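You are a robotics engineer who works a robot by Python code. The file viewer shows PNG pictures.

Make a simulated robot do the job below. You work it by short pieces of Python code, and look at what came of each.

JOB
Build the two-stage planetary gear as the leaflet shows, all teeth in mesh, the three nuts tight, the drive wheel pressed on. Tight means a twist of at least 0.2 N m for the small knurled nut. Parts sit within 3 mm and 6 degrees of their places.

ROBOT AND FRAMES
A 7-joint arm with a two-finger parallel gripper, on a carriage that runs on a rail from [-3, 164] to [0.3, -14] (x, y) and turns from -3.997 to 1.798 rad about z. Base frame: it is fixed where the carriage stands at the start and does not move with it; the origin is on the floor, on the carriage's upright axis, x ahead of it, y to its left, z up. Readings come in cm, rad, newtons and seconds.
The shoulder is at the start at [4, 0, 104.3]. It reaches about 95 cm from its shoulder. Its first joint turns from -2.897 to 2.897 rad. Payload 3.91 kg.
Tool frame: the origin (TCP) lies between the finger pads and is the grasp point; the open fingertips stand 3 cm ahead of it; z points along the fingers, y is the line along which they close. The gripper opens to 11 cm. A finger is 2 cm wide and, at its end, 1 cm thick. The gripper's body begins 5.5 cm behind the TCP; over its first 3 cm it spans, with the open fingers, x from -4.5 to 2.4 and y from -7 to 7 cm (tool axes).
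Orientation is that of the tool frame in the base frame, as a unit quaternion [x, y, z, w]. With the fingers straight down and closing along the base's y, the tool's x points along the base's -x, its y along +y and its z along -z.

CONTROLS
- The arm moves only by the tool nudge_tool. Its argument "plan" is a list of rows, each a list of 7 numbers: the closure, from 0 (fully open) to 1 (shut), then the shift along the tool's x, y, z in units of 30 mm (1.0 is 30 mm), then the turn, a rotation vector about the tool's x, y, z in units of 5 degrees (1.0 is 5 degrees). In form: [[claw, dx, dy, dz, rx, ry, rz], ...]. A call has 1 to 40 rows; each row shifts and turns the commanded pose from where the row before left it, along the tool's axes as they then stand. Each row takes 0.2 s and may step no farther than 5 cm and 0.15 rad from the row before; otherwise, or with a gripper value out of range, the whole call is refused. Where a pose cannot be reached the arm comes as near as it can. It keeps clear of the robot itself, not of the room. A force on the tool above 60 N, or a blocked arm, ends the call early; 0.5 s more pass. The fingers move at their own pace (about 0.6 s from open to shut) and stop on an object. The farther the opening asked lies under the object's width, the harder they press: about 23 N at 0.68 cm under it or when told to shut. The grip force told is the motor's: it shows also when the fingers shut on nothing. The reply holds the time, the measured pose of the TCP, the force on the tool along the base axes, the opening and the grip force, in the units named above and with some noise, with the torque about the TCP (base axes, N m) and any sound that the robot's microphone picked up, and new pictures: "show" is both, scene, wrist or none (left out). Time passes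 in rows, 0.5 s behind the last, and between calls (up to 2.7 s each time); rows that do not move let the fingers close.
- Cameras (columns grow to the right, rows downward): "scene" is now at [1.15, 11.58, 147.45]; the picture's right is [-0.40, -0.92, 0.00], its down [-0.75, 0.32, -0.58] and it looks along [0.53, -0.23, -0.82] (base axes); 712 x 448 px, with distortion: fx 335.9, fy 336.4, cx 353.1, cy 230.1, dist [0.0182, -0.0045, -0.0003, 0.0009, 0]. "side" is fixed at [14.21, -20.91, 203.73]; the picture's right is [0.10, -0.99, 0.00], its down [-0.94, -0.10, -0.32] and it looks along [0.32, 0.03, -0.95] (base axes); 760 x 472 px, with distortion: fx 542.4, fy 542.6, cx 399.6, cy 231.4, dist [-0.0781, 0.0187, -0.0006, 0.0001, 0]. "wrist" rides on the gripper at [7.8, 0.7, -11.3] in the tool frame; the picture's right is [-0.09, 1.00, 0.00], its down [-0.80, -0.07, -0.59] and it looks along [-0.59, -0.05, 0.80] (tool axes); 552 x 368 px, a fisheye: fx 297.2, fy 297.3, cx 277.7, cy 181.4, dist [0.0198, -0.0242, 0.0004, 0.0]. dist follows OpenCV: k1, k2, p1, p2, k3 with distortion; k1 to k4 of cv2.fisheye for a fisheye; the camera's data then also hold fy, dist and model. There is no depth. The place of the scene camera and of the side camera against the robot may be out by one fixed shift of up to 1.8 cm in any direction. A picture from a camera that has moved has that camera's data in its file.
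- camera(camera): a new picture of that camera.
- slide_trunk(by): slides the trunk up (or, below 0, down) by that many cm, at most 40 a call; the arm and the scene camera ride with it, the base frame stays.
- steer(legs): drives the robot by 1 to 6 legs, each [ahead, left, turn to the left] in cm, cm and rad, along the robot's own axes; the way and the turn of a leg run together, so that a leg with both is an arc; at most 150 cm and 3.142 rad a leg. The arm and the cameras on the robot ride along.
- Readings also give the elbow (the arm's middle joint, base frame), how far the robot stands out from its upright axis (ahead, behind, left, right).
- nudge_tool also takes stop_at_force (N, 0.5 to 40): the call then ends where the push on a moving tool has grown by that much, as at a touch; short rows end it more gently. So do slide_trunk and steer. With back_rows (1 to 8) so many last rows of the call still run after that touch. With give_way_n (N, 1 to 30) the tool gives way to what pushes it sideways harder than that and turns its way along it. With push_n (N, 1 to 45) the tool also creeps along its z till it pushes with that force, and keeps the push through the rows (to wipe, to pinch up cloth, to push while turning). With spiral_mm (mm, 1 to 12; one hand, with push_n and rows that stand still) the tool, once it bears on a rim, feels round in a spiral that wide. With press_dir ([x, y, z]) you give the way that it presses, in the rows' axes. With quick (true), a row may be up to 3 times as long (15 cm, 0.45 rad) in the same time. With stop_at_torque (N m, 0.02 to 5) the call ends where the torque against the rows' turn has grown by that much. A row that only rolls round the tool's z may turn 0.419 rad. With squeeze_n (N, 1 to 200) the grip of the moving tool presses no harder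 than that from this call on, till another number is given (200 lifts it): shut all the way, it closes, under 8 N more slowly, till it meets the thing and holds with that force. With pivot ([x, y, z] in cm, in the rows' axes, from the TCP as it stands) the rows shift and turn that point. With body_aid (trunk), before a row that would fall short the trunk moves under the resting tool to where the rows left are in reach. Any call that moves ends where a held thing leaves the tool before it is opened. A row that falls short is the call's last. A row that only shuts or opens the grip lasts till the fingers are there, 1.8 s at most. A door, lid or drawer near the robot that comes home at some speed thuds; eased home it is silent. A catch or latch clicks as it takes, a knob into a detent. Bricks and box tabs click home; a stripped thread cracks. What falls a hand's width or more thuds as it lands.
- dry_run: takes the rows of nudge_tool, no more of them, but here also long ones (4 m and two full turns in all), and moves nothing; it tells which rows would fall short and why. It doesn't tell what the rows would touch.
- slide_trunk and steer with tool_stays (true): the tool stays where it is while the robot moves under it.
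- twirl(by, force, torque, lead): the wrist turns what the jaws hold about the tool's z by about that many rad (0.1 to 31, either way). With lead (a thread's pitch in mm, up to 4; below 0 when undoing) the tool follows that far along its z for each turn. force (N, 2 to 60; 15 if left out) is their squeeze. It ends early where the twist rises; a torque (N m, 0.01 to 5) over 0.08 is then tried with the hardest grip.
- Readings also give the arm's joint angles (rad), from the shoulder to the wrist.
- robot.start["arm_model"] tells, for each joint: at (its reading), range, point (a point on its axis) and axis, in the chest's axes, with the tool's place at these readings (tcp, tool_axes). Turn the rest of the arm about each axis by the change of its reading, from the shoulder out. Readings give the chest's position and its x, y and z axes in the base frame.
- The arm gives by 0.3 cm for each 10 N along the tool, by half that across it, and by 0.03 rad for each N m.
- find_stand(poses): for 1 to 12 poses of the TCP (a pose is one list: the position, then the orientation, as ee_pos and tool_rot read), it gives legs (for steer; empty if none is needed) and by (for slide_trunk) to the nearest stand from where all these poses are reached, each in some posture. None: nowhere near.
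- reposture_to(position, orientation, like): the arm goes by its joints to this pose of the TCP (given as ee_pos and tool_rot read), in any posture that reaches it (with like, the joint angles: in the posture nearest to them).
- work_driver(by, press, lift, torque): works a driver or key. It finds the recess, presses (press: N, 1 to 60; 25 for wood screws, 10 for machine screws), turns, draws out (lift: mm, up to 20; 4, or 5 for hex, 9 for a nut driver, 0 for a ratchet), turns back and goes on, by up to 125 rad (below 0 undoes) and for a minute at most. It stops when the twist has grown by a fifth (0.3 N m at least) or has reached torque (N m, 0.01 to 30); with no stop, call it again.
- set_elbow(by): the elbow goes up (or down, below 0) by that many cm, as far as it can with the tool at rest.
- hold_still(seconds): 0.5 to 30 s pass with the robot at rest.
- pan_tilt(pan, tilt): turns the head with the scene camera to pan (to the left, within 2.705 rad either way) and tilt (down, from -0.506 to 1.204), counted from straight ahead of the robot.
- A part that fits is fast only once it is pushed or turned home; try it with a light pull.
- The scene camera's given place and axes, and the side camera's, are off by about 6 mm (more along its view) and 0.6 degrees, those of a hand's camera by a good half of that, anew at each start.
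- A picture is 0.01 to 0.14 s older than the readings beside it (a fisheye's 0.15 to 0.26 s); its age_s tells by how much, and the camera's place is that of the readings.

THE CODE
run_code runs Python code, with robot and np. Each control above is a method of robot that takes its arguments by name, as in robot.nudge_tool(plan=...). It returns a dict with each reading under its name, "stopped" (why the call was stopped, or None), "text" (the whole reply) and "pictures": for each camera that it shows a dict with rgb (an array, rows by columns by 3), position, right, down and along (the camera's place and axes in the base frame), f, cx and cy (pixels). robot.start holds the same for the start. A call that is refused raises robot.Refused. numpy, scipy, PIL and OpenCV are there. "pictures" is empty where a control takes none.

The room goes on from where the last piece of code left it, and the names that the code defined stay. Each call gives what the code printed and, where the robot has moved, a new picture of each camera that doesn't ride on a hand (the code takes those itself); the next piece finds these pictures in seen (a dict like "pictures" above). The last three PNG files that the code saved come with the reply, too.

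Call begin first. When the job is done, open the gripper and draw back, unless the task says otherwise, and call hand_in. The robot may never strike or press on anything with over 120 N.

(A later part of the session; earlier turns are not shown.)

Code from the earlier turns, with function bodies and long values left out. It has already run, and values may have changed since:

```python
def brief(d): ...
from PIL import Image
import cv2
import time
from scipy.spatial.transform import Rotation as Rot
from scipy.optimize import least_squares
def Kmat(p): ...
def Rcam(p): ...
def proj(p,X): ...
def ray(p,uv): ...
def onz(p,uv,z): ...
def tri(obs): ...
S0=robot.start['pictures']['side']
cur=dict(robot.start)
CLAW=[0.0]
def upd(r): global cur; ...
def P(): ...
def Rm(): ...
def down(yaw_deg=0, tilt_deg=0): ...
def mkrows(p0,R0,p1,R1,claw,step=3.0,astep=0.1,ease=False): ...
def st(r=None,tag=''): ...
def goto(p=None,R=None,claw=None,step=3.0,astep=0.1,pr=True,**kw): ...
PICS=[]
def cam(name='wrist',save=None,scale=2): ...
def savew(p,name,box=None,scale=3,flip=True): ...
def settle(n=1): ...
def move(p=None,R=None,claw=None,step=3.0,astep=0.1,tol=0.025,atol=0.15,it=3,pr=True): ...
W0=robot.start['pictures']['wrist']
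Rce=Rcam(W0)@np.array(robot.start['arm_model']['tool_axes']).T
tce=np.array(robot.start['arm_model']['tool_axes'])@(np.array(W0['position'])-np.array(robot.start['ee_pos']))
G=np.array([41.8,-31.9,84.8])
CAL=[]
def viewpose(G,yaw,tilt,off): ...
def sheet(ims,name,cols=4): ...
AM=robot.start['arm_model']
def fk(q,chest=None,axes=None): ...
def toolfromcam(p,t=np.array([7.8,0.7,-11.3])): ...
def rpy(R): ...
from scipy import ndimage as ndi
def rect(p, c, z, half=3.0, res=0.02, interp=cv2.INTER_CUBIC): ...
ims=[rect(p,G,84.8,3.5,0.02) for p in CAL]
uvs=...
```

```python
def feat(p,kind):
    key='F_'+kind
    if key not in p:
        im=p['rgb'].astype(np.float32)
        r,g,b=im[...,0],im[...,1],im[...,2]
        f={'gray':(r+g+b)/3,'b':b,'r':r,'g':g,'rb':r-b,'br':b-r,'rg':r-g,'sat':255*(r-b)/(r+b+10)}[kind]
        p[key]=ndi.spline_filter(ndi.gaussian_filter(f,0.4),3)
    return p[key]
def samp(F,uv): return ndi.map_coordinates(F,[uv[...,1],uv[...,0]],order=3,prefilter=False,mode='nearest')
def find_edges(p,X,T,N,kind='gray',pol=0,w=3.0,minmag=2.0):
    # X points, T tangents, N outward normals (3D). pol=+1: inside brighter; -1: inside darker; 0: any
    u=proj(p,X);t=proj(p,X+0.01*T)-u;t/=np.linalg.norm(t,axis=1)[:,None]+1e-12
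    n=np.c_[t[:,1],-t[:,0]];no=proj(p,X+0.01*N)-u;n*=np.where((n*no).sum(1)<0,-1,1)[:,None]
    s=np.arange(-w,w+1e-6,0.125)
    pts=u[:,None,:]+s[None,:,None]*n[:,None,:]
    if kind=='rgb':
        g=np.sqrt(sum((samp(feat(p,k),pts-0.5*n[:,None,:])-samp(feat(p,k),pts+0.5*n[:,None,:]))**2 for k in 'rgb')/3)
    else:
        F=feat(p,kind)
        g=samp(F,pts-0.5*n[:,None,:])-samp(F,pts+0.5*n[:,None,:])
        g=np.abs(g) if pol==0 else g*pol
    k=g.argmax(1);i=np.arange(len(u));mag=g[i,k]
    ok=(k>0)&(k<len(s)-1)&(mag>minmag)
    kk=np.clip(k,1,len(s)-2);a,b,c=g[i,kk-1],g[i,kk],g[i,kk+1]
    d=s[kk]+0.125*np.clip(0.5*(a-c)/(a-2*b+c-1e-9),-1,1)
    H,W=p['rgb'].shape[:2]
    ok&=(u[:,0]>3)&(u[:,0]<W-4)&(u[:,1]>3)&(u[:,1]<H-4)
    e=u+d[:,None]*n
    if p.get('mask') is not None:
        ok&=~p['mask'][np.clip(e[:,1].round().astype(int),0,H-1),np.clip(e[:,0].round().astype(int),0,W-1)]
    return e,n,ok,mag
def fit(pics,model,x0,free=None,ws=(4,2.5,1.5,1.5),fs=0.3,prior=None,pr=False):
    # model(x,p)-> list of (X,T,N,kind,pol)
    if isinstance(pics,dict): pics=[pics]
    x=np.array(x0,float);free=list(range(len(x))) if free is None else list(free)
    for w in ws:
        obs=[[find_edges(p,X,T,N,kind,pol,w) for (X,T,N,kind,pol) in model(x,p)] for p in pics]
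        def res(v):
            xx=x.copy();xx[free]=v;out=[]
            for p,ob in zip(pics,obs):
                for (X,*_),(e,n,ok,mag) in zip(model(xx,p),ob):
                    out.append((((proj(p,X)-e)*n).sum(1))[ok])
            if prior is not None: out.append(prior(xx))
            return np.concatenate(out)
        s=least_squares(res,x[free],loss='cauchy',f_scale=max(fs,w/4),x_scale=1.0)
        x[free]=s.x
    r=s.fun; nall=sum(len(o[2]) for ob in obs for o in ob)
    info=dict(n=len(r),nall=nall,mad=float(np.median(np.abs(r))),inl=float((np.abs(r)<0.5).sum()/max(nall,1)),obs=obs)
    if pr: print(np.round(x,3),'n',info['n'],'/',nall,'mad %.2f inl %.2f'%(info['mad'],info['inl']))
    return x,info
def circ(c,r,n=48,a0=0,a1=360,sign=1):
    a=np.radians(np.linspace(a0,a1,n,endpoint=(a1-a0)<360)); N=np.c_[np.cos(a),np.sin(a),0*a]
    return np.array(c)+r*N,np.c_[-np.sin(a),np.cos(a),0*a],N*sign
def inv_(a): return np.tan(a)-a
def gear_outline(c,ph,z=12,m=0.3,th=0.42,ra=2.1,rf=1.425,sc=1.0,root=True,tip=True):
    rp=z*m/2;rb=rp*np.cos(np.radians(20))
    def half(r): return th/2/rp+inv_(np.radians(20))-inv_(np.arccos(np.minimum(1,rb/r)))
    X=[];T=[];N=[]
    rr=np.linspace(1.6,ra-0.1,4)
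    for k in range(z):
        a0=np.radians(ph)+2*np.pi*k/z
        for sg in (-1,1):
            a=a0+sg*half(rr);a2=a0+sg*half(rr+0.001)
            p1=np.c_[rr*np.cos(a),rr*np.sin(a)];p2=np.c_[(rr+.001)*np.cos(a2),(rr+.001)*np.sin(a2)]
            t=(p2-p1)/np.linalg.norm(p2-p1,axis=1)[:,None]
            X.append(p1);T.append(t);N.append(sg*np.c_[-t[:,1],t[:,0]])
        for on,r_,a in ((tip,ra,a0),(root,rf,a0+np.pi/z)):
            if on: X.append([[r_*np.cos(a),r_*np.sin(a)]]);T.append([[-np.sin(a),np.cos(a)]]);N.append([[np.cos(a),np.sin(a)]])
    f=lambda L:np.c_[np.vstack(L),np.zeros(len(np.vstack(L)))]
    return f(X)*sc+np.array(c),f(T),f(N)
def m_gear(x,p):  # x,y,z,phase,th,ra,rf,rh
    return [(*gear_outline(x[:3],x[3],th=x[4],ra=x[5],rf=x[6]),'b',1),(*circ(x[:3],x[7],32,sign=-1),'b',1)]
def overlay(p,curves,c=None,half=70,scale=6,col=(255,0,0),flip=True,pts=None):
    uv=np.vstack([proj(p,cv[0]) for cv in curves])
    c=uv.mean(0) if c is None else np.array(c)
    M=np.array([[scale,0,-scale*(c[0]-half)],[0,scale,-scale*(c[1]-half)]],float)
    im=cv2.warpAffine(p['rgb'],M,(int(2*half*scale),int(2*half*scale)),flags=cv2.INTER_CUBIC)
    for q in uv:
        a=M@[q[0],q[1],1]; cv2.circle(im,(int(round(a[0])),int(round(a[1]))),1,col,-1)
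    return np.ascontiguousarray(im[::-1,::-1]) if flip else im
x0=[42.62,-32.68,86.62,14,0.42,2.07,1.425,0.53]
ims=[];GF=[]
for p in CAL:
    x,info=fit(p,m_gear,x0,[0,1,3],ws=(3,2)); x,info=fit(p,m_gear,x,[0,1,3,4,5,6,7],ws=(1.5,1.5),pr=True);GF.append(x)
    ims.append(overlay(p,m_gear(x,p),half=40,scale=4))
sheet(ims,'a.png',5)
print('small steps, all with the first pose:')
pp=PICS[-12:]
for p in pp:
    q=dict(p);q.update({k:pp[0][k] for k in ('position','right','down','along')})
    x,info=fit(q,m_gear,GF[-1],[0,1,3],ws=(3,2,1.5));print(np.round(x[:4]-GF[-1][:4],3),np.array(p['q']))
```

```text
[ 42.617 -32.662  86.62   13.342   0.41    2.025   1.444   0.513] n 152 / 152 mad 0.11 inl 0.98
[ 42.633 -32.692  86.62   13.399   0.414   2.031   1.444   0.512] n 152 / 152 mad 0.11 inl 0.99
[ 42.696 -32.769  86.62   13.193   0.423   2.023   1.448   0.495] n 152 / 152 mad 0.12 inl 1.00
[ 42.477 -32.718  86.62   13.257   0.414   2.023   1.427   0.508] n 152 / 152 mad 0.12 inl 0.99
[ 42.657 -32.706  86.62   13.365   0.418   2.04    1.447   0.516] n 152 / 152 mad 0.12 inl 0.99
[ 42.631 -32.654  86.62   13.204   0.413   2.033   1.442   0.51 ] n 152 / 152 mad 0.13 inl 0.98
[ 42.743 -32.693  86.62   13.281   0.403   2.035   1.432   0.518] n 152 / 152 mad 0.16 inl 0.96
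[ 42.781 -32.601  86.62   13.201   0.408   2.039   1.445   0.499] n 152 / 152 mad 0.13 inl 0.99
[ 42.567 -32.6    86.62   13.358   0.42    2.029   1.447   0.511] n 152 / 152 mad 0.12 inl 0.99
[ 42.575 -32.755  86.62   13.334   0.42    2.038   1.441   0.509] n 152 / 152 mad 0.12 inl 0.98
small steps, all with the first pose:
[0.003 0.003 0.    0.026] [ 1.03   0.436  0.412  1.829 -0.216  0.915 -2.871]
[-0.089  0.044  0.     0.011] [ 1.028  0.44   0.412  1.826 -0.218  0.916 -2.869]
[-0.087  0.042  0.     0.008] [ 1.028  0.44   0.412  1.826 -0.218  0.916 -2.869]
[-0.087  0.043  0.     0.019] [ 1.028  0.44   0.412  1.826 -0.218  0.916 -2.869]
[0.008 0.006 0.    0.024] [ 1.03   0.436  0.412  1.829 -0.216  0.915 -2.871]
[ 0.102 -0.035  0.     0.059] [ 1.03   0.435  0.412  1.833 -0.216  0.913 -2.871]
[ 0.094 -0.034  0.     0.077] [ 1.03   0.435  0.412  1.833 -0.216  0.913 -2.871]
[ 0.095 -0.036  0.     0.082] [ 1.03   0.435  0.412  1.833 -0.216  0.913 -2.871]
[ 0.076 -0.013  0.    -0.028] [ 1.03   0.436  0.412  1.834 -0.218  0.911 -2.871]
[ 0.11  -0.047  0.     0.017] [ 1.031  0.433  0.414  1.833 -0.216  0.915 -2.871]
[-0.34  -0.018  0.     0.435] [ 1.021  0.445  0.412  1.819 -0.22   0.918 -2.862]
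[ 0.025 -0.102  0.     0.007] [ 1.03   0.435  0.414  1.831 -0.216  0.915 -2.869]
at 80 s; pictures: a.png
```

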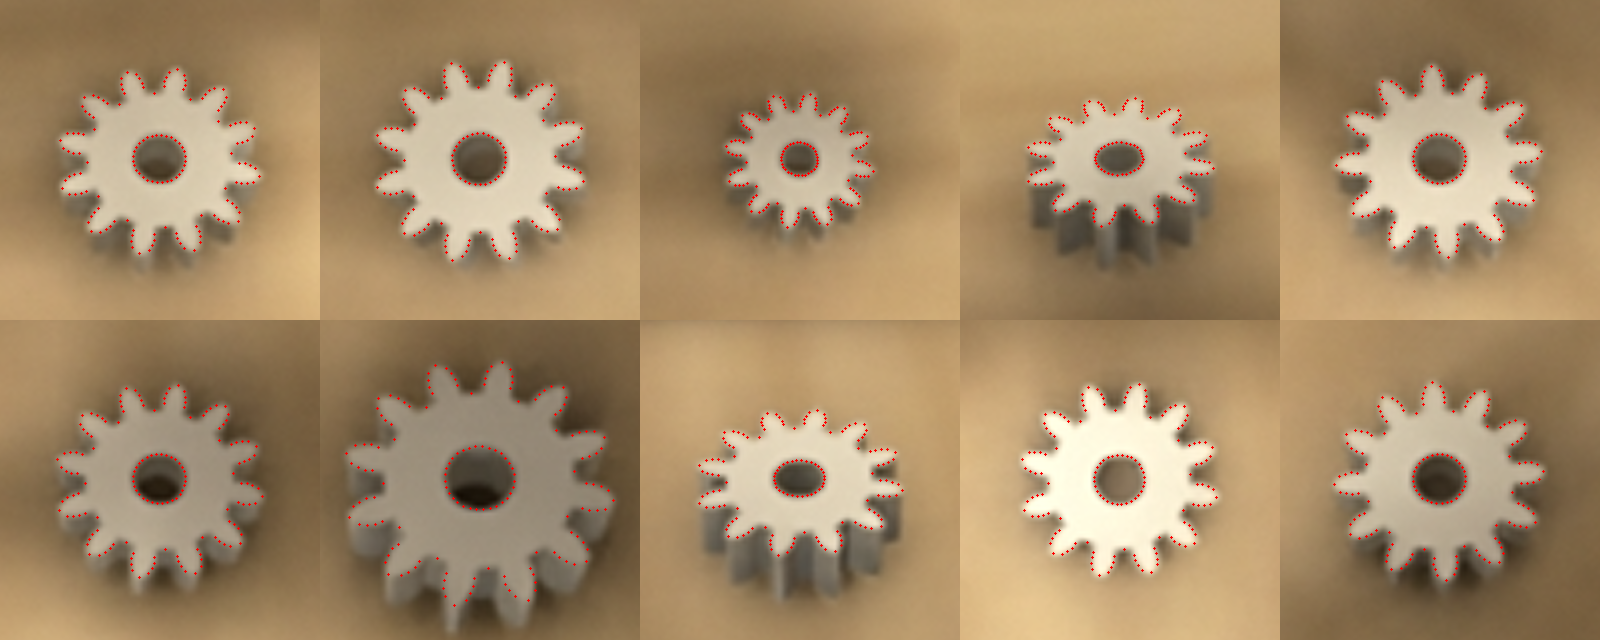

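```python
def move(p=None,R=None,claw=None,step=3.0,astep=0.1,tol=0.2,atol=0.5,it=2,pr=True):
    p=P() if p is None else np.array(p,float); R=Rm() if R is None else R
    r=goto(p,R,claw,step,astep,pr=False)
    for i in range(it+1):
        if r['stopped']: break
        r=settle()
        if i==it or (np.linalg.norm(P()-p)<tol and np.degrees((Rm().inv()*R).magnitude())<atol): break
        if np.linalg.norm(P()-p)>1.5: print('far off',P(),p); break
        r=goto(p,R,claw,pr=False)
    if pr or r['stopped']: st(r)
    return r
t0=time.time()
G=np.array([42.62,-32.68,86.62])
move([42,-33,101],down(90))
for yaw,tilt,off in [(45,15,(0,0,14)),(45,-25,(3,-3,16)),(0,15,(0,0,14)),(0,0,(3,-7,14)),(0,0,(3,8,14)),(0,0,(-6,0,14)),(-45,0,(0,0,14)),(-90,0,(0,0,14)),(-90,15,(0,0,14)),(-90,-20,(0,0,15)),(-90,0,(3,4,18)),(-130,0,(0,0,14)),(-130,0,(0,0,24))]:
    p_,R_=viewpose(G,yaw,tilt,off)
    move(p_,R_,pr=False); CAL.append(cam())
PL=[]
for yaw in (-120,-60,0,60,120):
    move([47,-16,100.5],down(yaw)); PL.append(cam())
print(time.time()-t0)
sheet([p['rgb'][:240] for p in PL],'a.png',3)
```

```text
t 82.4 p [41.88, -33.13, 100.92] rpy [ 0.08 -0.08 90.16] F [0.6, 0.2, 0.5] M [0.0, -0.02, -0.04] gap 11.0 gf 0.0 stop None
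 t 120.4 p [46.89, -15.76, 100.51] rpy [   0.08   -0.31 -119.74] F [0.2, 0.0, -0.1] M [-0.02, 0.05, -0.01] gap 11.0 gf 0.0 stop None
 t 124.5 p [47.1, -15.92, 100.46] rpy [  0.11  -0.2  -60.  ] F [-0.3, 0.2, 1.0] M [0.01, -0.02, -0.02] gap 11.0 gf 0.0 stop None
 t 127.4 p [47.01, -15.95, 100.57] rpy [-0.23 -0.23  0.  ] F [-1.0, 0.3, -0.2] M [-0.03, 0.01, 0.0] gap 11.0 gf 0.1 stop None
 t 130.3 p [47.03, -15.95, 100.51] rpy [ 0.41  0.03 60.  ] F [0.2, 0.3, 0.1] M [0.0, 0.0, 0.01] gap 11.0 gf 0.0 stop None
 t 134.0 p [46.97, -15.97, 100.67] rpy [ -0.3   -0.17 120.  ] F [-0.4, -0.3, -0.2] M [0.03, -0.02, 0.01] gap 11.0 gf 0.0 stop None
34.65419816970825
at 134 s; pictures: scene, side, a.png
```

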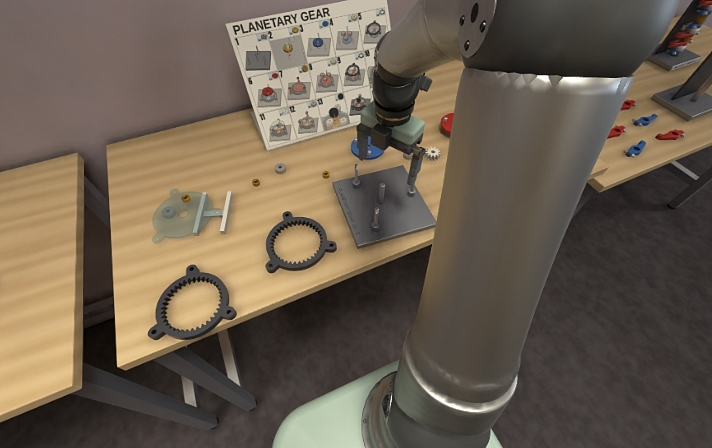

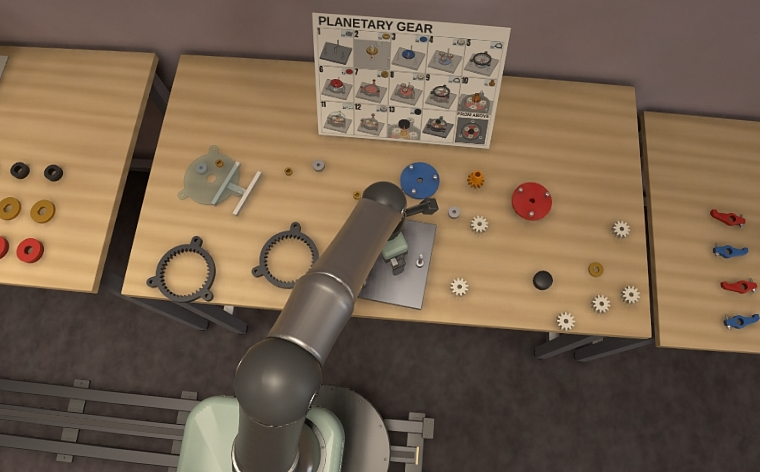

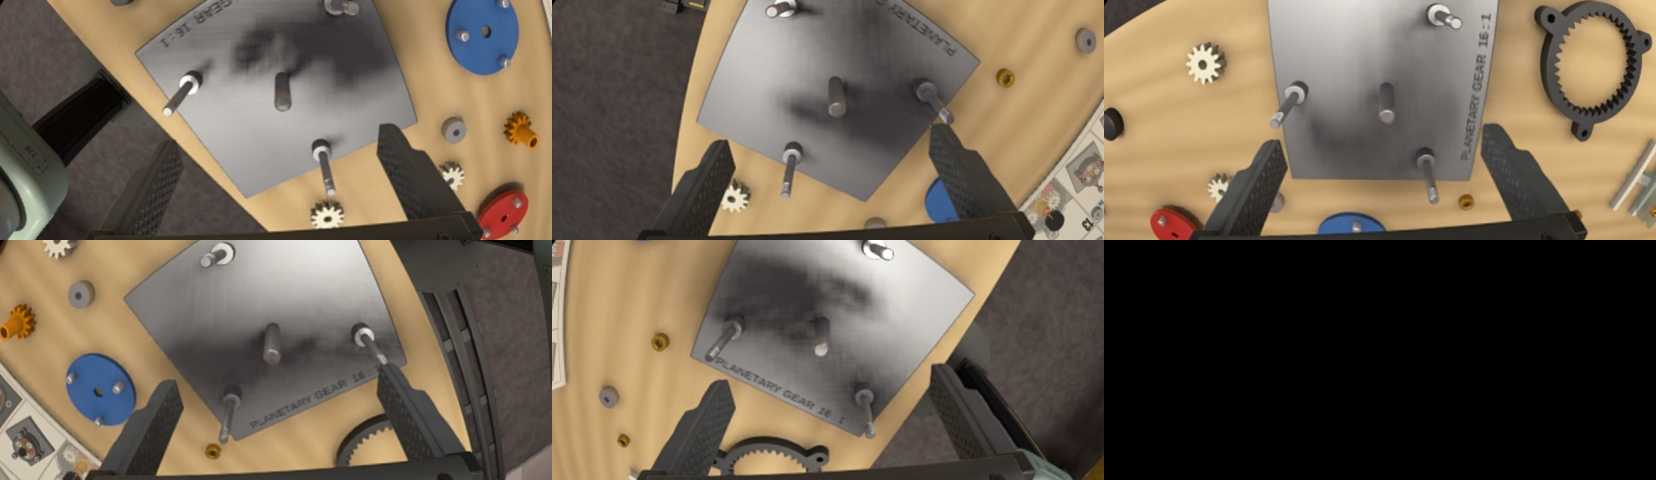

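```python
GP=[0.413,2.033,1.442,0.51]
OBS=[]
for p in CAL+[PL[0],PL[2]]:
    x,info=fit(p,m_gear,[42.62,-32.68,86.62,13.3]+GP,[0,1,3],ws=(4,3,2,1.5))
    x2,info2=fit(p,m_gear,x,[0,1,2,3],ws=(1.5,))
    print(x[:4],'%.2f'%info['inl'],'z from size %.2f'%x2[2])
    if info['inl']>0.85: OBS.append((p,proj(p,x[:3])[0],x[3]))
def toolpose(p,src):
    a,Ra=toolfromcam(p);b,Rb=fk(p['q'],np.array([0.01,0,104.36]),np.eye(3));c,Rc=p['tcp'],Rot.from_quat(p['quat'])
    w=np.array(src,float);w/=w.sum()
    return w[0]*a+w[1]*b+w[2]*c, Rot.concatenate([Ra,Rb,Rc]).mean(weights=w)
def withpose(p,pos,R,he):
    q=dict(p);Rc=(Rot.from_rotvec(np.radians(he[3:6])).as_matrix()@Rce)@R.as_matrix().T
    q['position']=pos+R.apply(np.array([7.8,0.7,-11.3])+he[:3]);q['right'],q['down'],q['along']=Rc
    return q
for src in [(1,0,0),(0,1,0),(0,0,1),(1,1,1),(0,1,1),(1,0,1)]:
    TP=[toolpose(o[0],src) for o in OBS]
    def res(v):
        out=[]
        for (p,uv,ph),(pos,R) in zip(OBS,TP):
            q=withpose(p,pos,R,v[:6]);d=np.linalg.norm(v[6:9]-q['position'])
            out.append((proj(q,v[6:9])[0]-uv)*d/297)
        out.append(v[:3]*0.07/0.3);out.append(v[3:6]*0.07/0.3)
        return np.concatenate(out)
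    s=least_squares(res,np.r_[np.zeros(6),G]);C=np.linalg.inv(s.jac.T@s.jac)*s.fun.var()
    print(src,s.x,'rms cm %.3f'%s.fun[:-6].std(),np.sqrt(np.diag(C)))
```

```text
[ 42.617 -32.662  86.62   13.339] 0.97 z from size 86.52
[ 42.633 -32.692  86.62   13.399] 0.99 z from size 86.54
[ 42.696 -32.769  86.62   13.189] 1.00 z from size 86.49
[ 42.478 -32.718  86.62   13.257] 0.99 z from size 86.47
[ 42.657 -32.706  86.62   13.368] 0.99 z from size 86.64
[ 42.631 -32.654  86.62   13.203] 0.98 z from size 86.56
[ 42.742 -32.694  86.62   13.268] 0.95 z from size 86.53
[ 42.781 -32.6    86.62   13.198] 0.99 z from size 86.53
[ 42.567 -32.6    86.62   13.367] 0.99 z from size 86.57
[ 42.576 -32.755  86.62   13.345] 0.97 z from size 86.59
[ 42.778 -32.661  86.62   13.396] 0.97 z from size 86.41
[ 42.662 -32.741  86.62   13.313] 0.99 z from size 86.50
[ 42.658 -32.854  86.62   13.33 ] 0.97 z from size 86.64
[ 42.657 -32.706  86.62   13.437] 0.97 z from size 86.45
[ 42.59  -32.717  86.62   13.348] 0.99 z from size 86.61
[ 42.706 -32.735  86.62   13.192] 0.97 z from size 86.47
[ 42.66  -32.753  86.62   13.209] 0.98 z from size 86.64
[ 42.438 -32.753  86.62   13.327] 0.95 z from size 86.61
[ 42.628 -32.832  86.62   13.229] 0.97 z from size 86.53
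[ 42.566 -32.633  86.62   13.257] 0.95 z from size 86.71
[ 42.625 -32.661  86.62   13.288] 0.99 z from size 86.51
[ 42.436 -32.738  86.62   13.424] 0.97 z from size 86.53
[ 42.406 -32.59   86.62   13.256] 0.98 z from size 86.39
[ 42.275 -32.636  86.62   13.258] 0.84 z from size 86.66
[ 42.572 -32.696  86.62   13.172] 1.00 z from size 86.57
(1, 0, 0) [ -0.04    0.008   0.185  -0.18   -0.114   0.038  42.602 -32.678  86.443] rms cm 0.062 [0.077 0.072 0.092 0.16  0.154 0.122 0.014 0.014 0.064]
(0, 1, 0) [  0.155   0.092   0.258   0.101  -0.038   0.276  42.547 -32.679  86.416] rms cm 0.033 [0.045 0.042 0.053 0.093 0.089 0.071 0.008 0.008 0.037]
(0, 0, 1) [  0.16    0.045   0.223   0.196  -0.075   0.158  42.548 -32.694  86.477] rms cm 0.055 [0.069 0.064 0.082 0.143 0.139 0.11  0.013 0.013 0.058]
(1, 1, 1) [  0.091   0.048   0.222   0.039  -0.075   0.158  42.565 -32.684  86.445] rms cm 0.031 [0.04  0.037 0.047 0.083 0.08  0.063 0.007 0.007 0.033]
(0, 1, 1) [  0.157   0.069   0.241   0.148  -0.055   0.217  42.547 -32.686  86.446] rms cm 0.032 [0.042 0.039 0.05  0.088 0.085 0.067 0.008 0.008 0.035]
(1, 0, 1) [  0.06    0.026   0.204   0.008  -0.094   0.099  42.575 -32.686  86.46 ] rms cm 0.042 [0.052 0.049 0.062 0.109 0.105 0.083 0.01  0.01  0.044]
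at 134 s; pictures: none, as the robot has not moved
```

```python
SRC=(0.2,0.55,0.25)
TP=[toolpose(o[0],SRC) for o in OBS]
s=least_squares(res,np.r_[np.zeros(6),G]);print(s.x,s.fun[:-6].std());HE=s.x[:6].copy();G=s.x[6:9].copy()
def pose_now():
    b,Rb=fk(cur['joint angles']); return 0.7*b+0.3*P(),Rot.concatenate([Rb,Rm()]).mean(weights=[.7,.3])
def fixcam(p,chest=None,axes=None):
    if 'raw' not in p: p['raw']={k:np.array(p[k]) for k in ('position','right','down','along')}
    if chest is not None: p['chest']=chest;p['axes']=axes
    q=dict(p);q.update(p['raw'])
    a,Ra=toolfromcam(q);b,Rb=fk(p['q'],p['chest'],p['axes']);c,Rc=p['tcp'],Rot.from_quat(p['quat'])
    w=np.array(SRC);pos=w[0]*a+w[1]*b+w[2]*c;R=Rot.concatenate([Ra,Rb,Rc]).mean(weights=w)
    q=withpose(p,pos,R,HE)
    for k in ('position','right','down','along'): p[k]=q[k]
    p['tp']=pos;p['tR']=R
    return p
for p in PICS:
    if p['model']=='fisheye': fixcam(p,np.array([0.01,0,104.36]),np.eye(3))
def cam(name='wrist'):
    r=robot.camera(camera=name)
    p=r['pictures'][name]; p['tcp']=P().copy(); p['quat']=list(cur['tool_rot']); p['q']=cur.get('joint angles'); p['id']=len(PICS);p['gap']=cur['finger_gap']
    if name=='wrist': fixcam(p,np.array(cur['chest position']),np.array(cur['chest axes']).T)
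    PICS.append(p)
    return p
# rough points from the sheet
def S_(i,u,v): return (PL[i],(u-552*(i%3),v-240*(i//3)))
print('shaft top',tri([S_(0,283,104),S_(1,838,110),S_(2,1387,116),S_(3,273,357),S_(4,821,350)]))
print('stud R top',tri([S_(0,330,192),S_(1,786,193),S_(2,1276,122),S_(3,206,262)]))
print('stud BL top',tri([S_(1,950,119),S_(2,1434,199),S_(3,226,437),S_(4,711,357)]))
print('stud FL top',tri([S_(0,168,111),S_(2,1456,22),S_(4,871,433),S_(3,383,360)]))
print('corner FR',tri([S_(0,246,198),S_(1,696,121)]))
print('corner BR',tri([S_(0,417,121),S_(1,865,201),S_(2,1293,178),S_(3,124,298)]))
print('corner BL',tri([S_(1,980,61),S_(2,1469,180),S_(4,691,356)]))
print('corner FL',tri([S_(0,135,53),S_(3,407,362),S_(4,862,436)]))
```

```text
[  0.117   0.064   0.235   0.068  -0.061   0.199  42.558 -32.682  86.436] 0.026938247987058673
shaft top (array([ 47.527, -15.622,  92.8  ]), [array([-0.4, -0.2]), array([-1.5, -0.7]), array([-0.1,  0.7]), array([-0.8,  0. ]), array([-0.7,  0.1])])
stud R top (array([ 46.765, -23.298,  93.68 ]), [array([-0.1, -1.6]), array([-1. ,  0.7]), array([-0.9,  1. ]), array([0.9, 0.2])])
stud BL top (array([ 54.521, -12.382,  93.548]), [array([-2.2, -1.4]), array([-0. , -0.5]), array([-1.7,  1.5]), array([-0.6,  0.3])])
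stud FL top (array([ 41.089, -11.164,  93.374]), [array([ 0.5, -0.9]), array([-2.8, -1.4]), array([ 0. , -0.3]), array([1.1, 2.5])])
corner FR (array([ 36.69 , -24.51 ,  86.511]), [array([-0.2, -0.4]), array([-0.2,  0.5])])
corner BR (array([ 56.448, -26.383,  86.498]), [array([ 0.1, -0. ]), array([0.2, 0.1]), array([-0.1, -0.1]), array([ 0.2, -0. ])])
corner BL (array([58.221, -7.515, 86.543]), [array([-0.2,  0. ]), array([-0.1, -0.3]), array([-0.5,  0.2])])
corner FL (array([38.406, -5.693, 86.42 ]), [array([-0.4,  0.6]), array([ 0.3, -0.6]), array([-1.1,  0. ])])
at 134 s; pictures: none, as the robot has not moved
```

```python
def cyl(c,r,z0,z1,p,n=10):
    o=np.array(p['position'])[:2]-np.array(c[:2]);d=np.linalg.norm(o);a0=np.arctan2(o[1],o[0]);da=np.arccos(min(r/d,1))
    zs=np.linspace(z0,z1,n);X=[];N=[]
    for a in (a0-da,a0+da):
        nn=np.array([np.cos(a),np.sin(a),0]);X.append(np.c_[np.full(n,c[0]+r*nn[0]),np.full(n,c[1]+r*nn[1]),zs]);N.append(np.tile(nn,(n,1)))
    X=np.vstack(X);return X,np.tile([0,0,1.],(len(X),1)),np.vstack(N)
def arc(c,r,p,side='far',span=150,n=20,sign=1):
    if 'aref' in p and 0: pass
    o=np.array(p['position'])[:2]-np.array(c[:2]);a0=np.degrees(np.arctan2(o[1],o[0]))+(180 if side=='far' else 0)
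    return circ(c,r,n,a0-span/2,a0+span/2,sign)
def seg(a,b,n=20,N=None):
    a=np.array(a,float);b=np.array(b,float);t=(b-a)/np.linalg.norm(b-a);X=a+np.linspace(0,1,n)[:,None]*(b-a)
    N=np.array([t[1],-t[0],0]) if N is None else N
    return X,np.tile(t,(n,1)),np.tile(N,(n,1))
def u2(a): a=np.radians(a);return np.array([np.cos(a),np.sin(a),0.])
# x: cx,cy,yaw(of the right-hand stud),ztop, e_plus,e_minus,e_side, Rstud, rshaft,zshaft, rstud,zstud, rcol,zcol
def studs(x): return [np.array([x[0],x[1],0])+x[7]*u2(x[2]+120*k) for k in range(3)]
def m_plate(x,p):
    c=np.array([x[0],x[1],x[3]]);a=u2(x[2]);b=u2(x[2]+90);L=[]
    cs=[c+x[4]*a-x[6]*b,c+x[4]*a+x[6]*b,c-x[5]*a+x[6]*b,c-x[5]*a-x[6]*b]
    for i in range(4):
        A,B=cs[i],cs[(i+1)%4];L.append((*seg(A+(B-A)*.03,B+(A-B)*.03,30),'sat',-1))
    L.append((*cyl(c,x[8],x[3]+0.5,x[9]-0.4,p),'gray',0))
    L.append((*arc([x[0],x[1],x[9]],x[8]-0.05,p,'far',120,8),'gray',0))
    L.append((*arc([x[0],x[1],x[3]],x[8],p,'near',120,8),'gray',0))
    for s_ in studs(x):
        L.append((*cyl(s_,x[10],x[13]+1,x[11]-0.3,p),'rgb',0))
        L.append((*arc([s_[0],s_[1],x[11]],x[10]-0.05,p,'far',120,6),'rgb',0))
        L.append((*arc([s_[0],s_[1],x[13]],x[12],p,'near',270,20),'gray',1))
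        L.append((*arc([s_[0],s_[1],x[3]],x[12],p,'near',140,10),'gray',-1))
    return L
# mask of the open gripper, from the pictures' median
stack=np.array([p['rgb'] for p in CAL+PL]).astype(np.float32)
sat=(stack[...,0]-stack[...,2]).max(0)
MASK_OPEN=ndi.binary_dilation(ndi.binary_opening(sat<45,iterations=2),iterations=3); MASK_OPEN[235:]=True
for p in CAL+PL: p['mask']=MASK_OPEN
xp0=[47.53,-15.62,-95.4,86.5,9.85,9.1,9.92,7.75,0.55,92.8,0.36,93.6,0.85,88]
XP,info=fit(PL,m_plate,xp0,ws=(3,2,1.5,1.5),pr=True)
sheet([overlay(p,m_plate(XP,p),c=(280,120),half=140,scale=3) for p in PL[1:3]],'a.png',2)
sheet([overlay(p,m_plate(XP,p),c=(280,120),half=140,scale=3) for p in PL[3:5]],'b.png',2)
Image.fromarray((MASK_OPEN*255).astype(np.uint8)).save('c.png')
```

```text
[ 47.527 -15.648 -95.559  86.576   9.919   9.091   9.879   7.788   0.58   92.847   0.384  93.717   0.854  88.049] n 1296 / 1620 mad 0.25 inl 0.65
at 134 s; pictures: a.png, b.png, c.png
```

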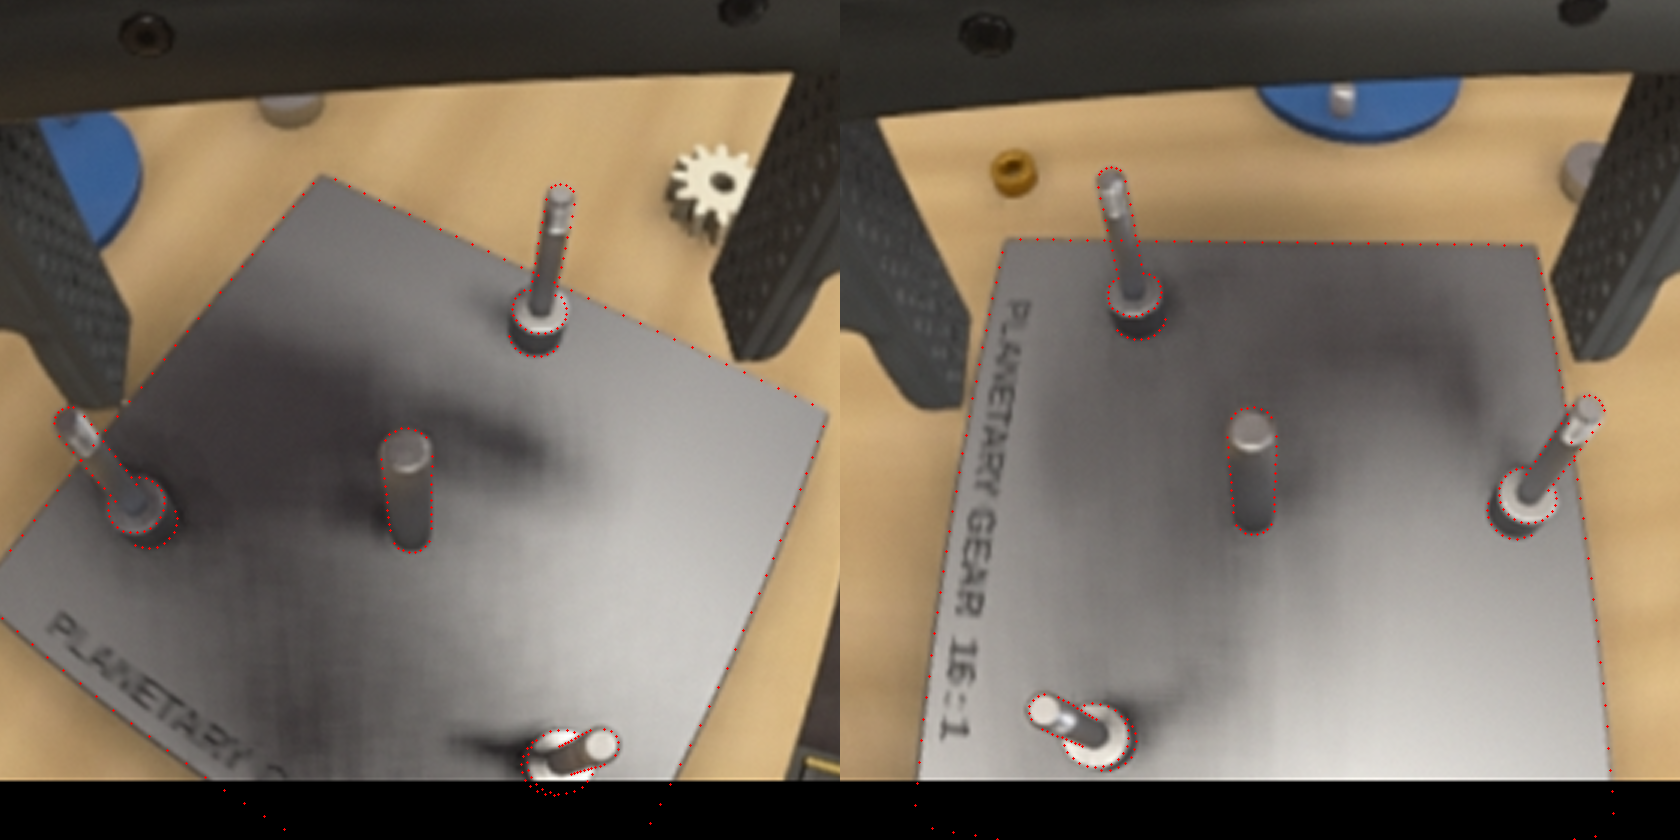

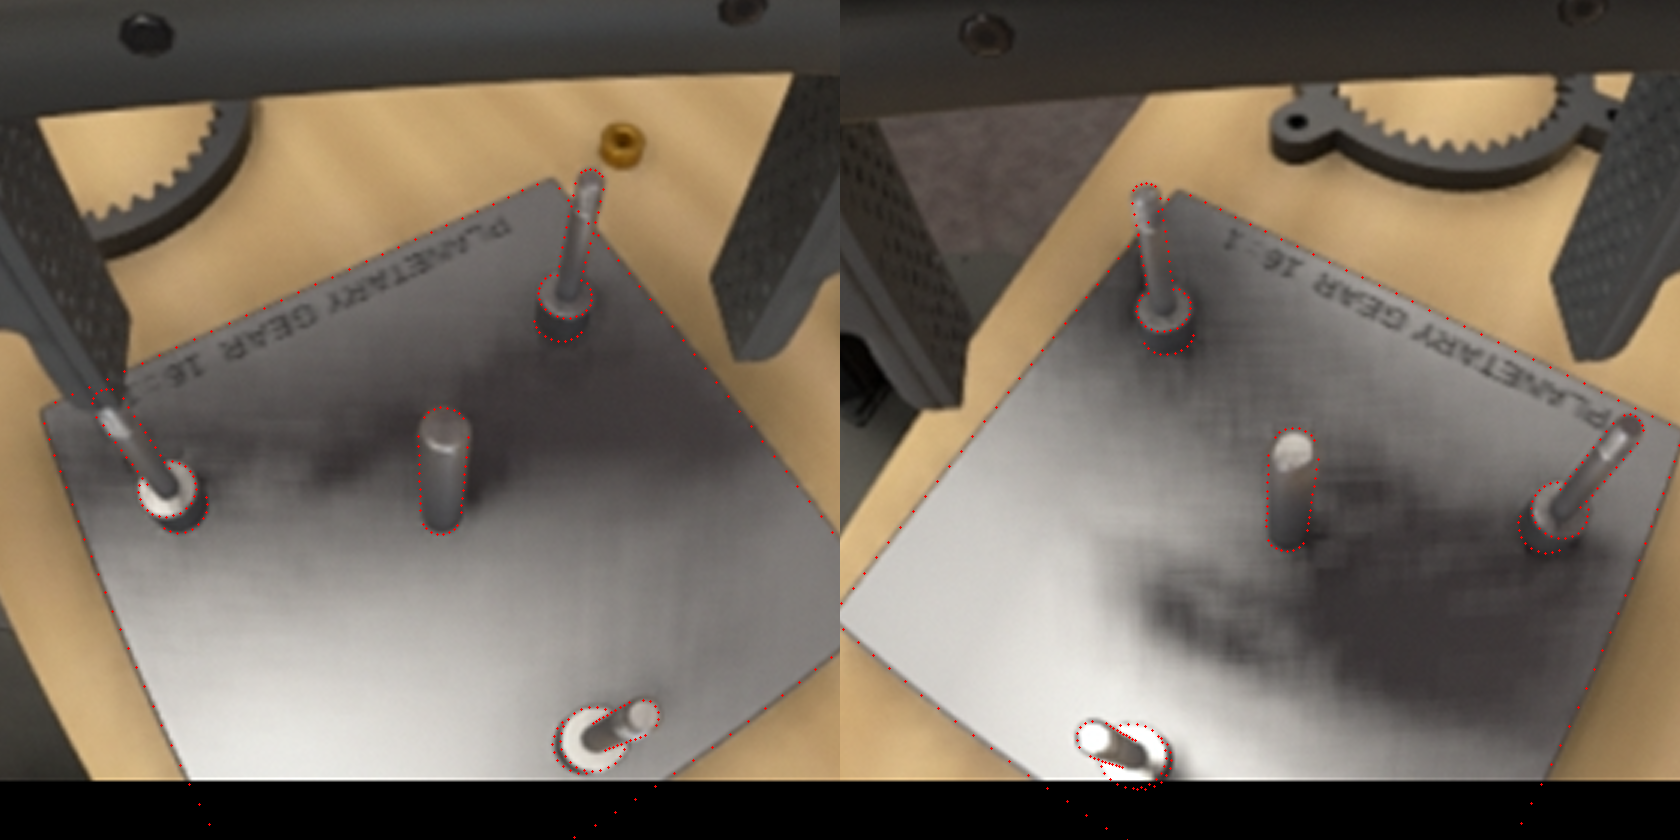

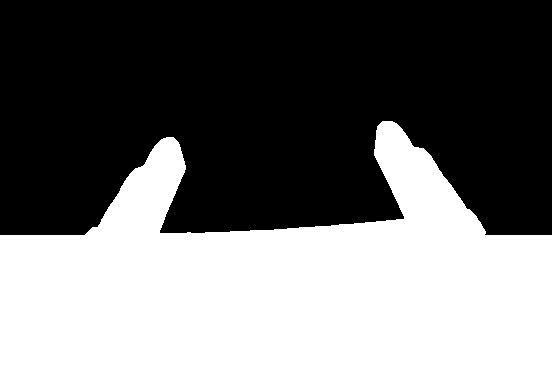

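```python
known=[((459.5,287),G),((337,293.3),(38.4,-5.69,86.55)),((421,309),(36.69,-24.51,86.55)),((436.5,225),(56.45,-26.38,86.55)),((355.5,210),(58.22,-7.5,86.55))]
dd=np.array([np.array(X)-onz(S0,uv,X[2])[0] for uv,X in known]);print(dd);dS=dd.mean(0)
PARTS={}
for n,uv,z in [('washer',(596,269),85.4),('blue',(420,180),85.7),('red',(532,201),87),('sun',(476,180),86.4),('g1',(459.5,287),86.4),('g2',(479.5,224),86.4),('g3',(621.5,229),86.4),('g4',(566,321),86.4),('g5',(601,303.5),86.4),('g6',(631,294.5),86.4),('wheel',(543,280),87),('n1',(454,212),86.4),('n2',(318.5,165),86.4),('n3',(201,168),86.4),('s1',(357,195),86),('s2',(288.5,171),86),('s3',(219,163),88),('r1',(289,259),86.4),('r2',(186,272),86.4),('cover',(211,178),86.8)]:
    PARTS[n]=onz(S0,uv,z)[0]+dS
    X=PARTS[n]
    try: r=robot.find_stand(poses=[[float(X[0]),float(X[1]),88.1,0,1,0,0],[float(X[0]),float(X[1]),98,0,1,0,0]]);t=r['text'].replace('\n',' ')
    except Exception as e: t=str(e)
    print(n,X,'dist %.1f'%np.hypot(X[0]-4,X[1]),t)
```

```text
[[ 0.432 -1.335  0.   ]
 [ 0.48  -1.067  0.   ]
 [ 0.332 -1.19   0.   ]
 [ 0.412 -1.279  0.   ]
 [ 0.438 -1.328  0.   ]]
washer [ 50.031 -63.391  85.4  ] dist 78.3 legs: [[0.27, -14.46, 0.0]] by: 10.0
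blue [ 67.647 -21.562  85.7  ] dist 67.2 legs: [[0.27, -14.46, 0.0]] by: 10.0
red [ 64.479 -47.988  87.   ] dist 77.2 legs: [[0.27, -14.46, 0.0]] by: 10.0
sun [ 68.707 -34.739  86.4  ] dist 73.4 legs: [[0.27, -14.46, 0.0]] by: 10.0
g1 [ 42.554 -32.59   86.4  ] dist 50.5 legs: [] by: 0.0
g2 [ 57.767 -36.166  86.4  ] dist 64.8 legs: [[0.27, -14.46, 0.0]] by: 0.0
g3 [ 59.941 -69.156  86.4  ] dist 88.9 legs: None by: None
g4 [ 37.289 -56.323  86.4  ] dist 65.4 legs: [[0.18, -9.58, 0.0]] by: 0.0
g5 [ 41.922 -64.099  86.4  ] dist 74.5 legs: [[0.27, -14.46, 0.0]] by: 10.0
g6 [ 44.608 -70.919  86.4  ] dist 81.7 legs: [[0.27, -14.46, 0.0]] by: 10.0
wheel [ 45.839 -50.913  87.   ] dist 65.9 legs: [[0.24, -12.91, 0.0]] by: 0.0
n1 [ 60.102 -30.12   86.4  ] dist 63.7 legs: [[0.27, -14.46, 0.0]] by: 0.0
n2 [68.765  2.901 86.4  ] dist 64.8 legs: [] by: 10.0
n3 [65.203 31.087 86.4  ] dist 68.6 legs: [[-0.45, 24.3, 0.0]] by: 10.0
s1 [62.176 -7.207 86.   ] dist 58.6 legs: [] by: 0.0
s2 [66.67   9.914 86.   ] dist 63.4 legs: [[-0.03, 1.81, 0.0]] by: 10.0
s3 [66.218 26.312 88.   ] dist 67.6 legs: [[-0.38, 20.4, 0.0]] by: 10.0
r1 [45.018  6.023 86.4  ] dist 41.5 legs: [] by: 0.0
r2 [39.544 28.827 86.4  ] dist 45.8 legs: [] by: 0.0
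cover [62.692 27.898 86.8  ] dist 65.0 legs: [[-0.42, 22.49, 0.0]] by: 10.0
at 134 s; pictures: scene, side
```

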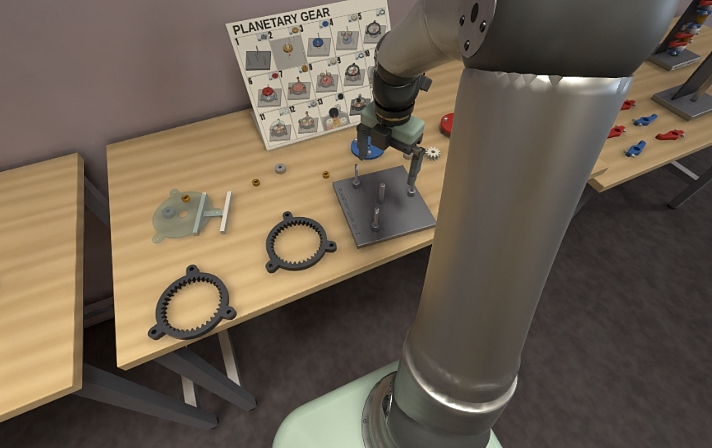

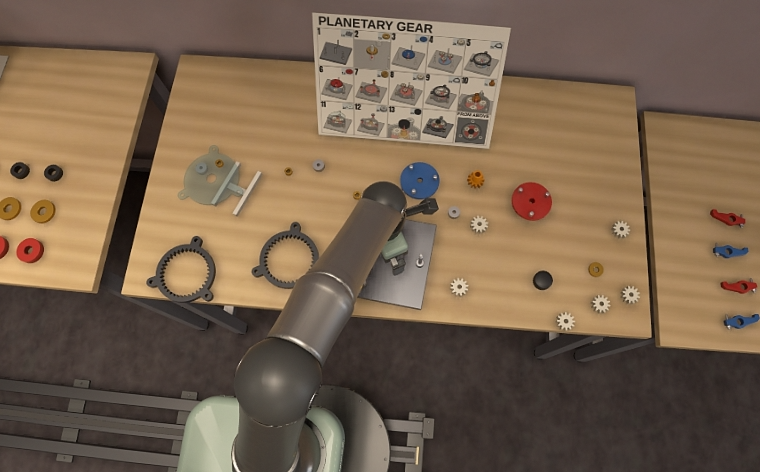

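```python
move([45,-8,103],down(0))
r=upd(robot.slide_trunk(by=9.0));print(r['text'])
r=upd(robot.steer(legs=[[0.2,-13.8,0.0]]));print(r['text'])
```

```text
t 138.8 p [44.95, -7.85, 102.93] rpy [-0.11 -0.11  0.11] F [-0.5, 0.9, -0.1] M [-0.01, 0.0, 0.01] gap 11.0 gf 0.0 stop None
t: 140.5
ee_pos: [44.81, -7.91, 111.78]
tool_rot: [-0.002, 1.0, 0.0, 0.002]
ft_force: [0.5, -0.6, 0.2]
moment: [0.01, 0.03, 0.02]
finger_gap: 11.0
gripper_force: 0.0
joint angles: [0.243, 0.169, 0.058, 2.019, -0.012, 0.949, -0.182]
elbow: [14.04, -2.15, 149.88]
trunk travel left (down, up): [-57.8, 1.2]
robot x, y, heading: [0.27, 0.04, 0.001]
stands out: [49.9, 20.9, 185.2, 35.2]
chest position: [0.01, 0.12, 113.35]
chest axes: [[1.0, 0.0, 0.0001], [0.0, 1.0, 0.0], [-0.0001, 0.0, 1.0]]
head pan, tilt: [-0.408, 0.956]
t: 141.9
ee_pos: [45.37, -21.45, 111.7]
tool_rot: [-0.002, 1.0, 0.0, 0.002]
ft_force: [0.4, 0.2, -0.5]
moment: [-0.02, 0.01, -0.01]
finger_gap: 11.0
gripper_force: 0.1
joint angles: [0.243, 0.169, 0.058, 2.019, -0.012, 0.951, -0.182]
elbow: [14.06, -15.66, 150.27]
trunk travel left (down, up): [-57.8, 1.2]
robot x, y, heading: [0.47, -13.61, 0.004]
stands out: [50.0, 20.9, 198.8, 21.6]
chest position: [0.29, -13.63, 113.29]
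chest axes: [[1.0, 0.0027, -0.0004], [-0.0027, 1.0, 0.0001], [0.0004, -0.0001, 1.0]]
head pan, tilt: [-0.408, 0.956]
at 142 s; pictures: scene, side
```

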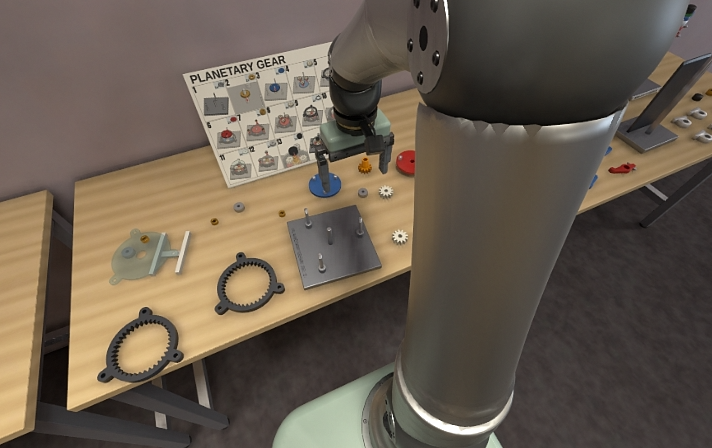

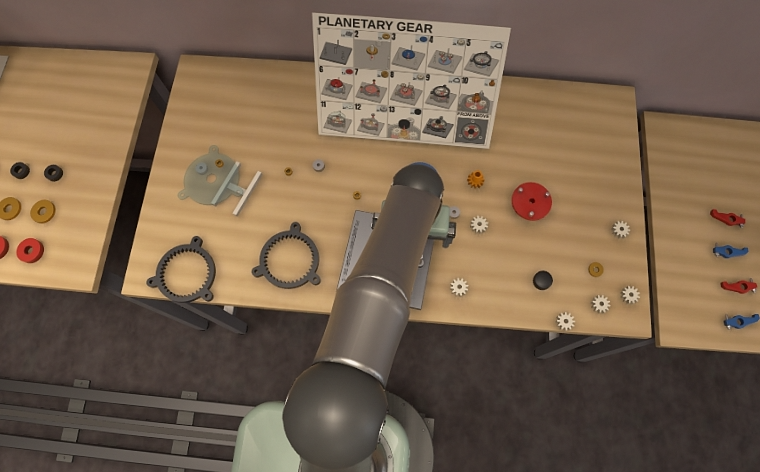

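```python
PL2=[]
for yaw in (-70,0,70):
    move([47.5,-15.6,101],down(yaw)); p=cam();p['mask']=MASK_OPEN;PL2.append(p); print(cur['chest position'],cur['chest axes'][0])
    x,info=fit(p,m_plate,XP,[0,1,2],ws=(5,3,2,1.5),pr=True)
def toolcam(p):
    # the same picture with the camera's pose in the tool frame
    q=withpose(p,np.zeros(3),Rot.identity(),HE);return q
q=toolcam(PL2[1])
def onplane(p,uv,n,d):
    v=ray(p,uv);o=np.array(p['position']);n=np.array(n,float);return o+v*((d-o@n)/(v@n))[:,None]
im=q['rgb']
# inner face of each finger, rectified in its own plane (x to the right, z down), 0.02 cm per px
outs=[]
for yy in (5.5,-5.5):
    xs=np.arange(-2.5,2.5,0.0125);zs=np.arange(-3,4,0.0125)
    Xg,Zg=np.meshgrid(xs,zs);uv=proj(q,np.c_[Xg.ravel(),np.full(Xg.size,yy),Zg.ravel()]).astype(np.float32)
    o=cv2.remap(im,uv[:,0].reshape(Xg.shape),uv[:,1].reshape(Xg.shape),cv2.INTER_CUBIC)
    o=np.clip(o.astype(float)*1.5,0,255).astype(np.uint8)
    for v in (-1,0,1): cv2.line(o,(int((v+2.5)/0.0125),0),(int((v+2.5)/0.0125),o.shape[0]),(255,0,0),1)
    for v in (0,1,2,3): cv2.line(o,(0,int((v+3)/0.0125)),(o.shape[1],int((v+3)/0.0125)),(255,0,0),1)
    outs.append(o)
sheet(outs,'a.png',2)
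```

```text
t 146.9 p [47.4, -15.84, 100.87] rpy [  0.23  -0.12 -69.96] F [-0.3, -0.7, 0.2] M [0.0, -0.01, -0.03] gap 11.0 gf 0.1 stop None
[0.16, -13.75, 113.31] [1.0, 0.0027, 0.0]
[ 47.471 -15.708 -95.458  86.576   9.919   9.091   9.879   7.788   0.58   92.847   0.384  93.717   0.854  88.049] n 266 / 324 mad 0.23 inl 0.67
 t 152.4 p [47.48, -15.43, 100.94] rpy [-0.34 -0.23 -0.34] F [0.6, 0.2, -0.1] M [0.0, 0.01, 0.0] gap 11.0 gf 0.0 stop None
[0.15, -13.75, 113.31] [1.0, 0.0027, 0.0]
[ 47.441 -15.632 -95.51   86.576   9.919   9.091   9.879   7.788   0.58   92.847   0.384  93.717   0.854  88.049] n 250 / 324 mad 0.24 inl 0.66
 t 157.6 p [47.52, -15.54, 101.12] rpy [-0.04 -0.25 69.8 ] F [-0.6, 0.6, -0.5] M [-0.01, 0.01, 0.0] gap 11.0 gf 0.1 stop None
[0.16, -13.75, 113.31] [1.0, 0.0027, 0.0]
[ 47.537 -15.689 -95.504  86.576   9.919   9.091   9.879   7.788   0.58   92.847   0.384  93.717   0.854  88.049] n 224 / 324 mad 0.19 inl 0.62
at 158 s; pictures: scene, side, a.png
```

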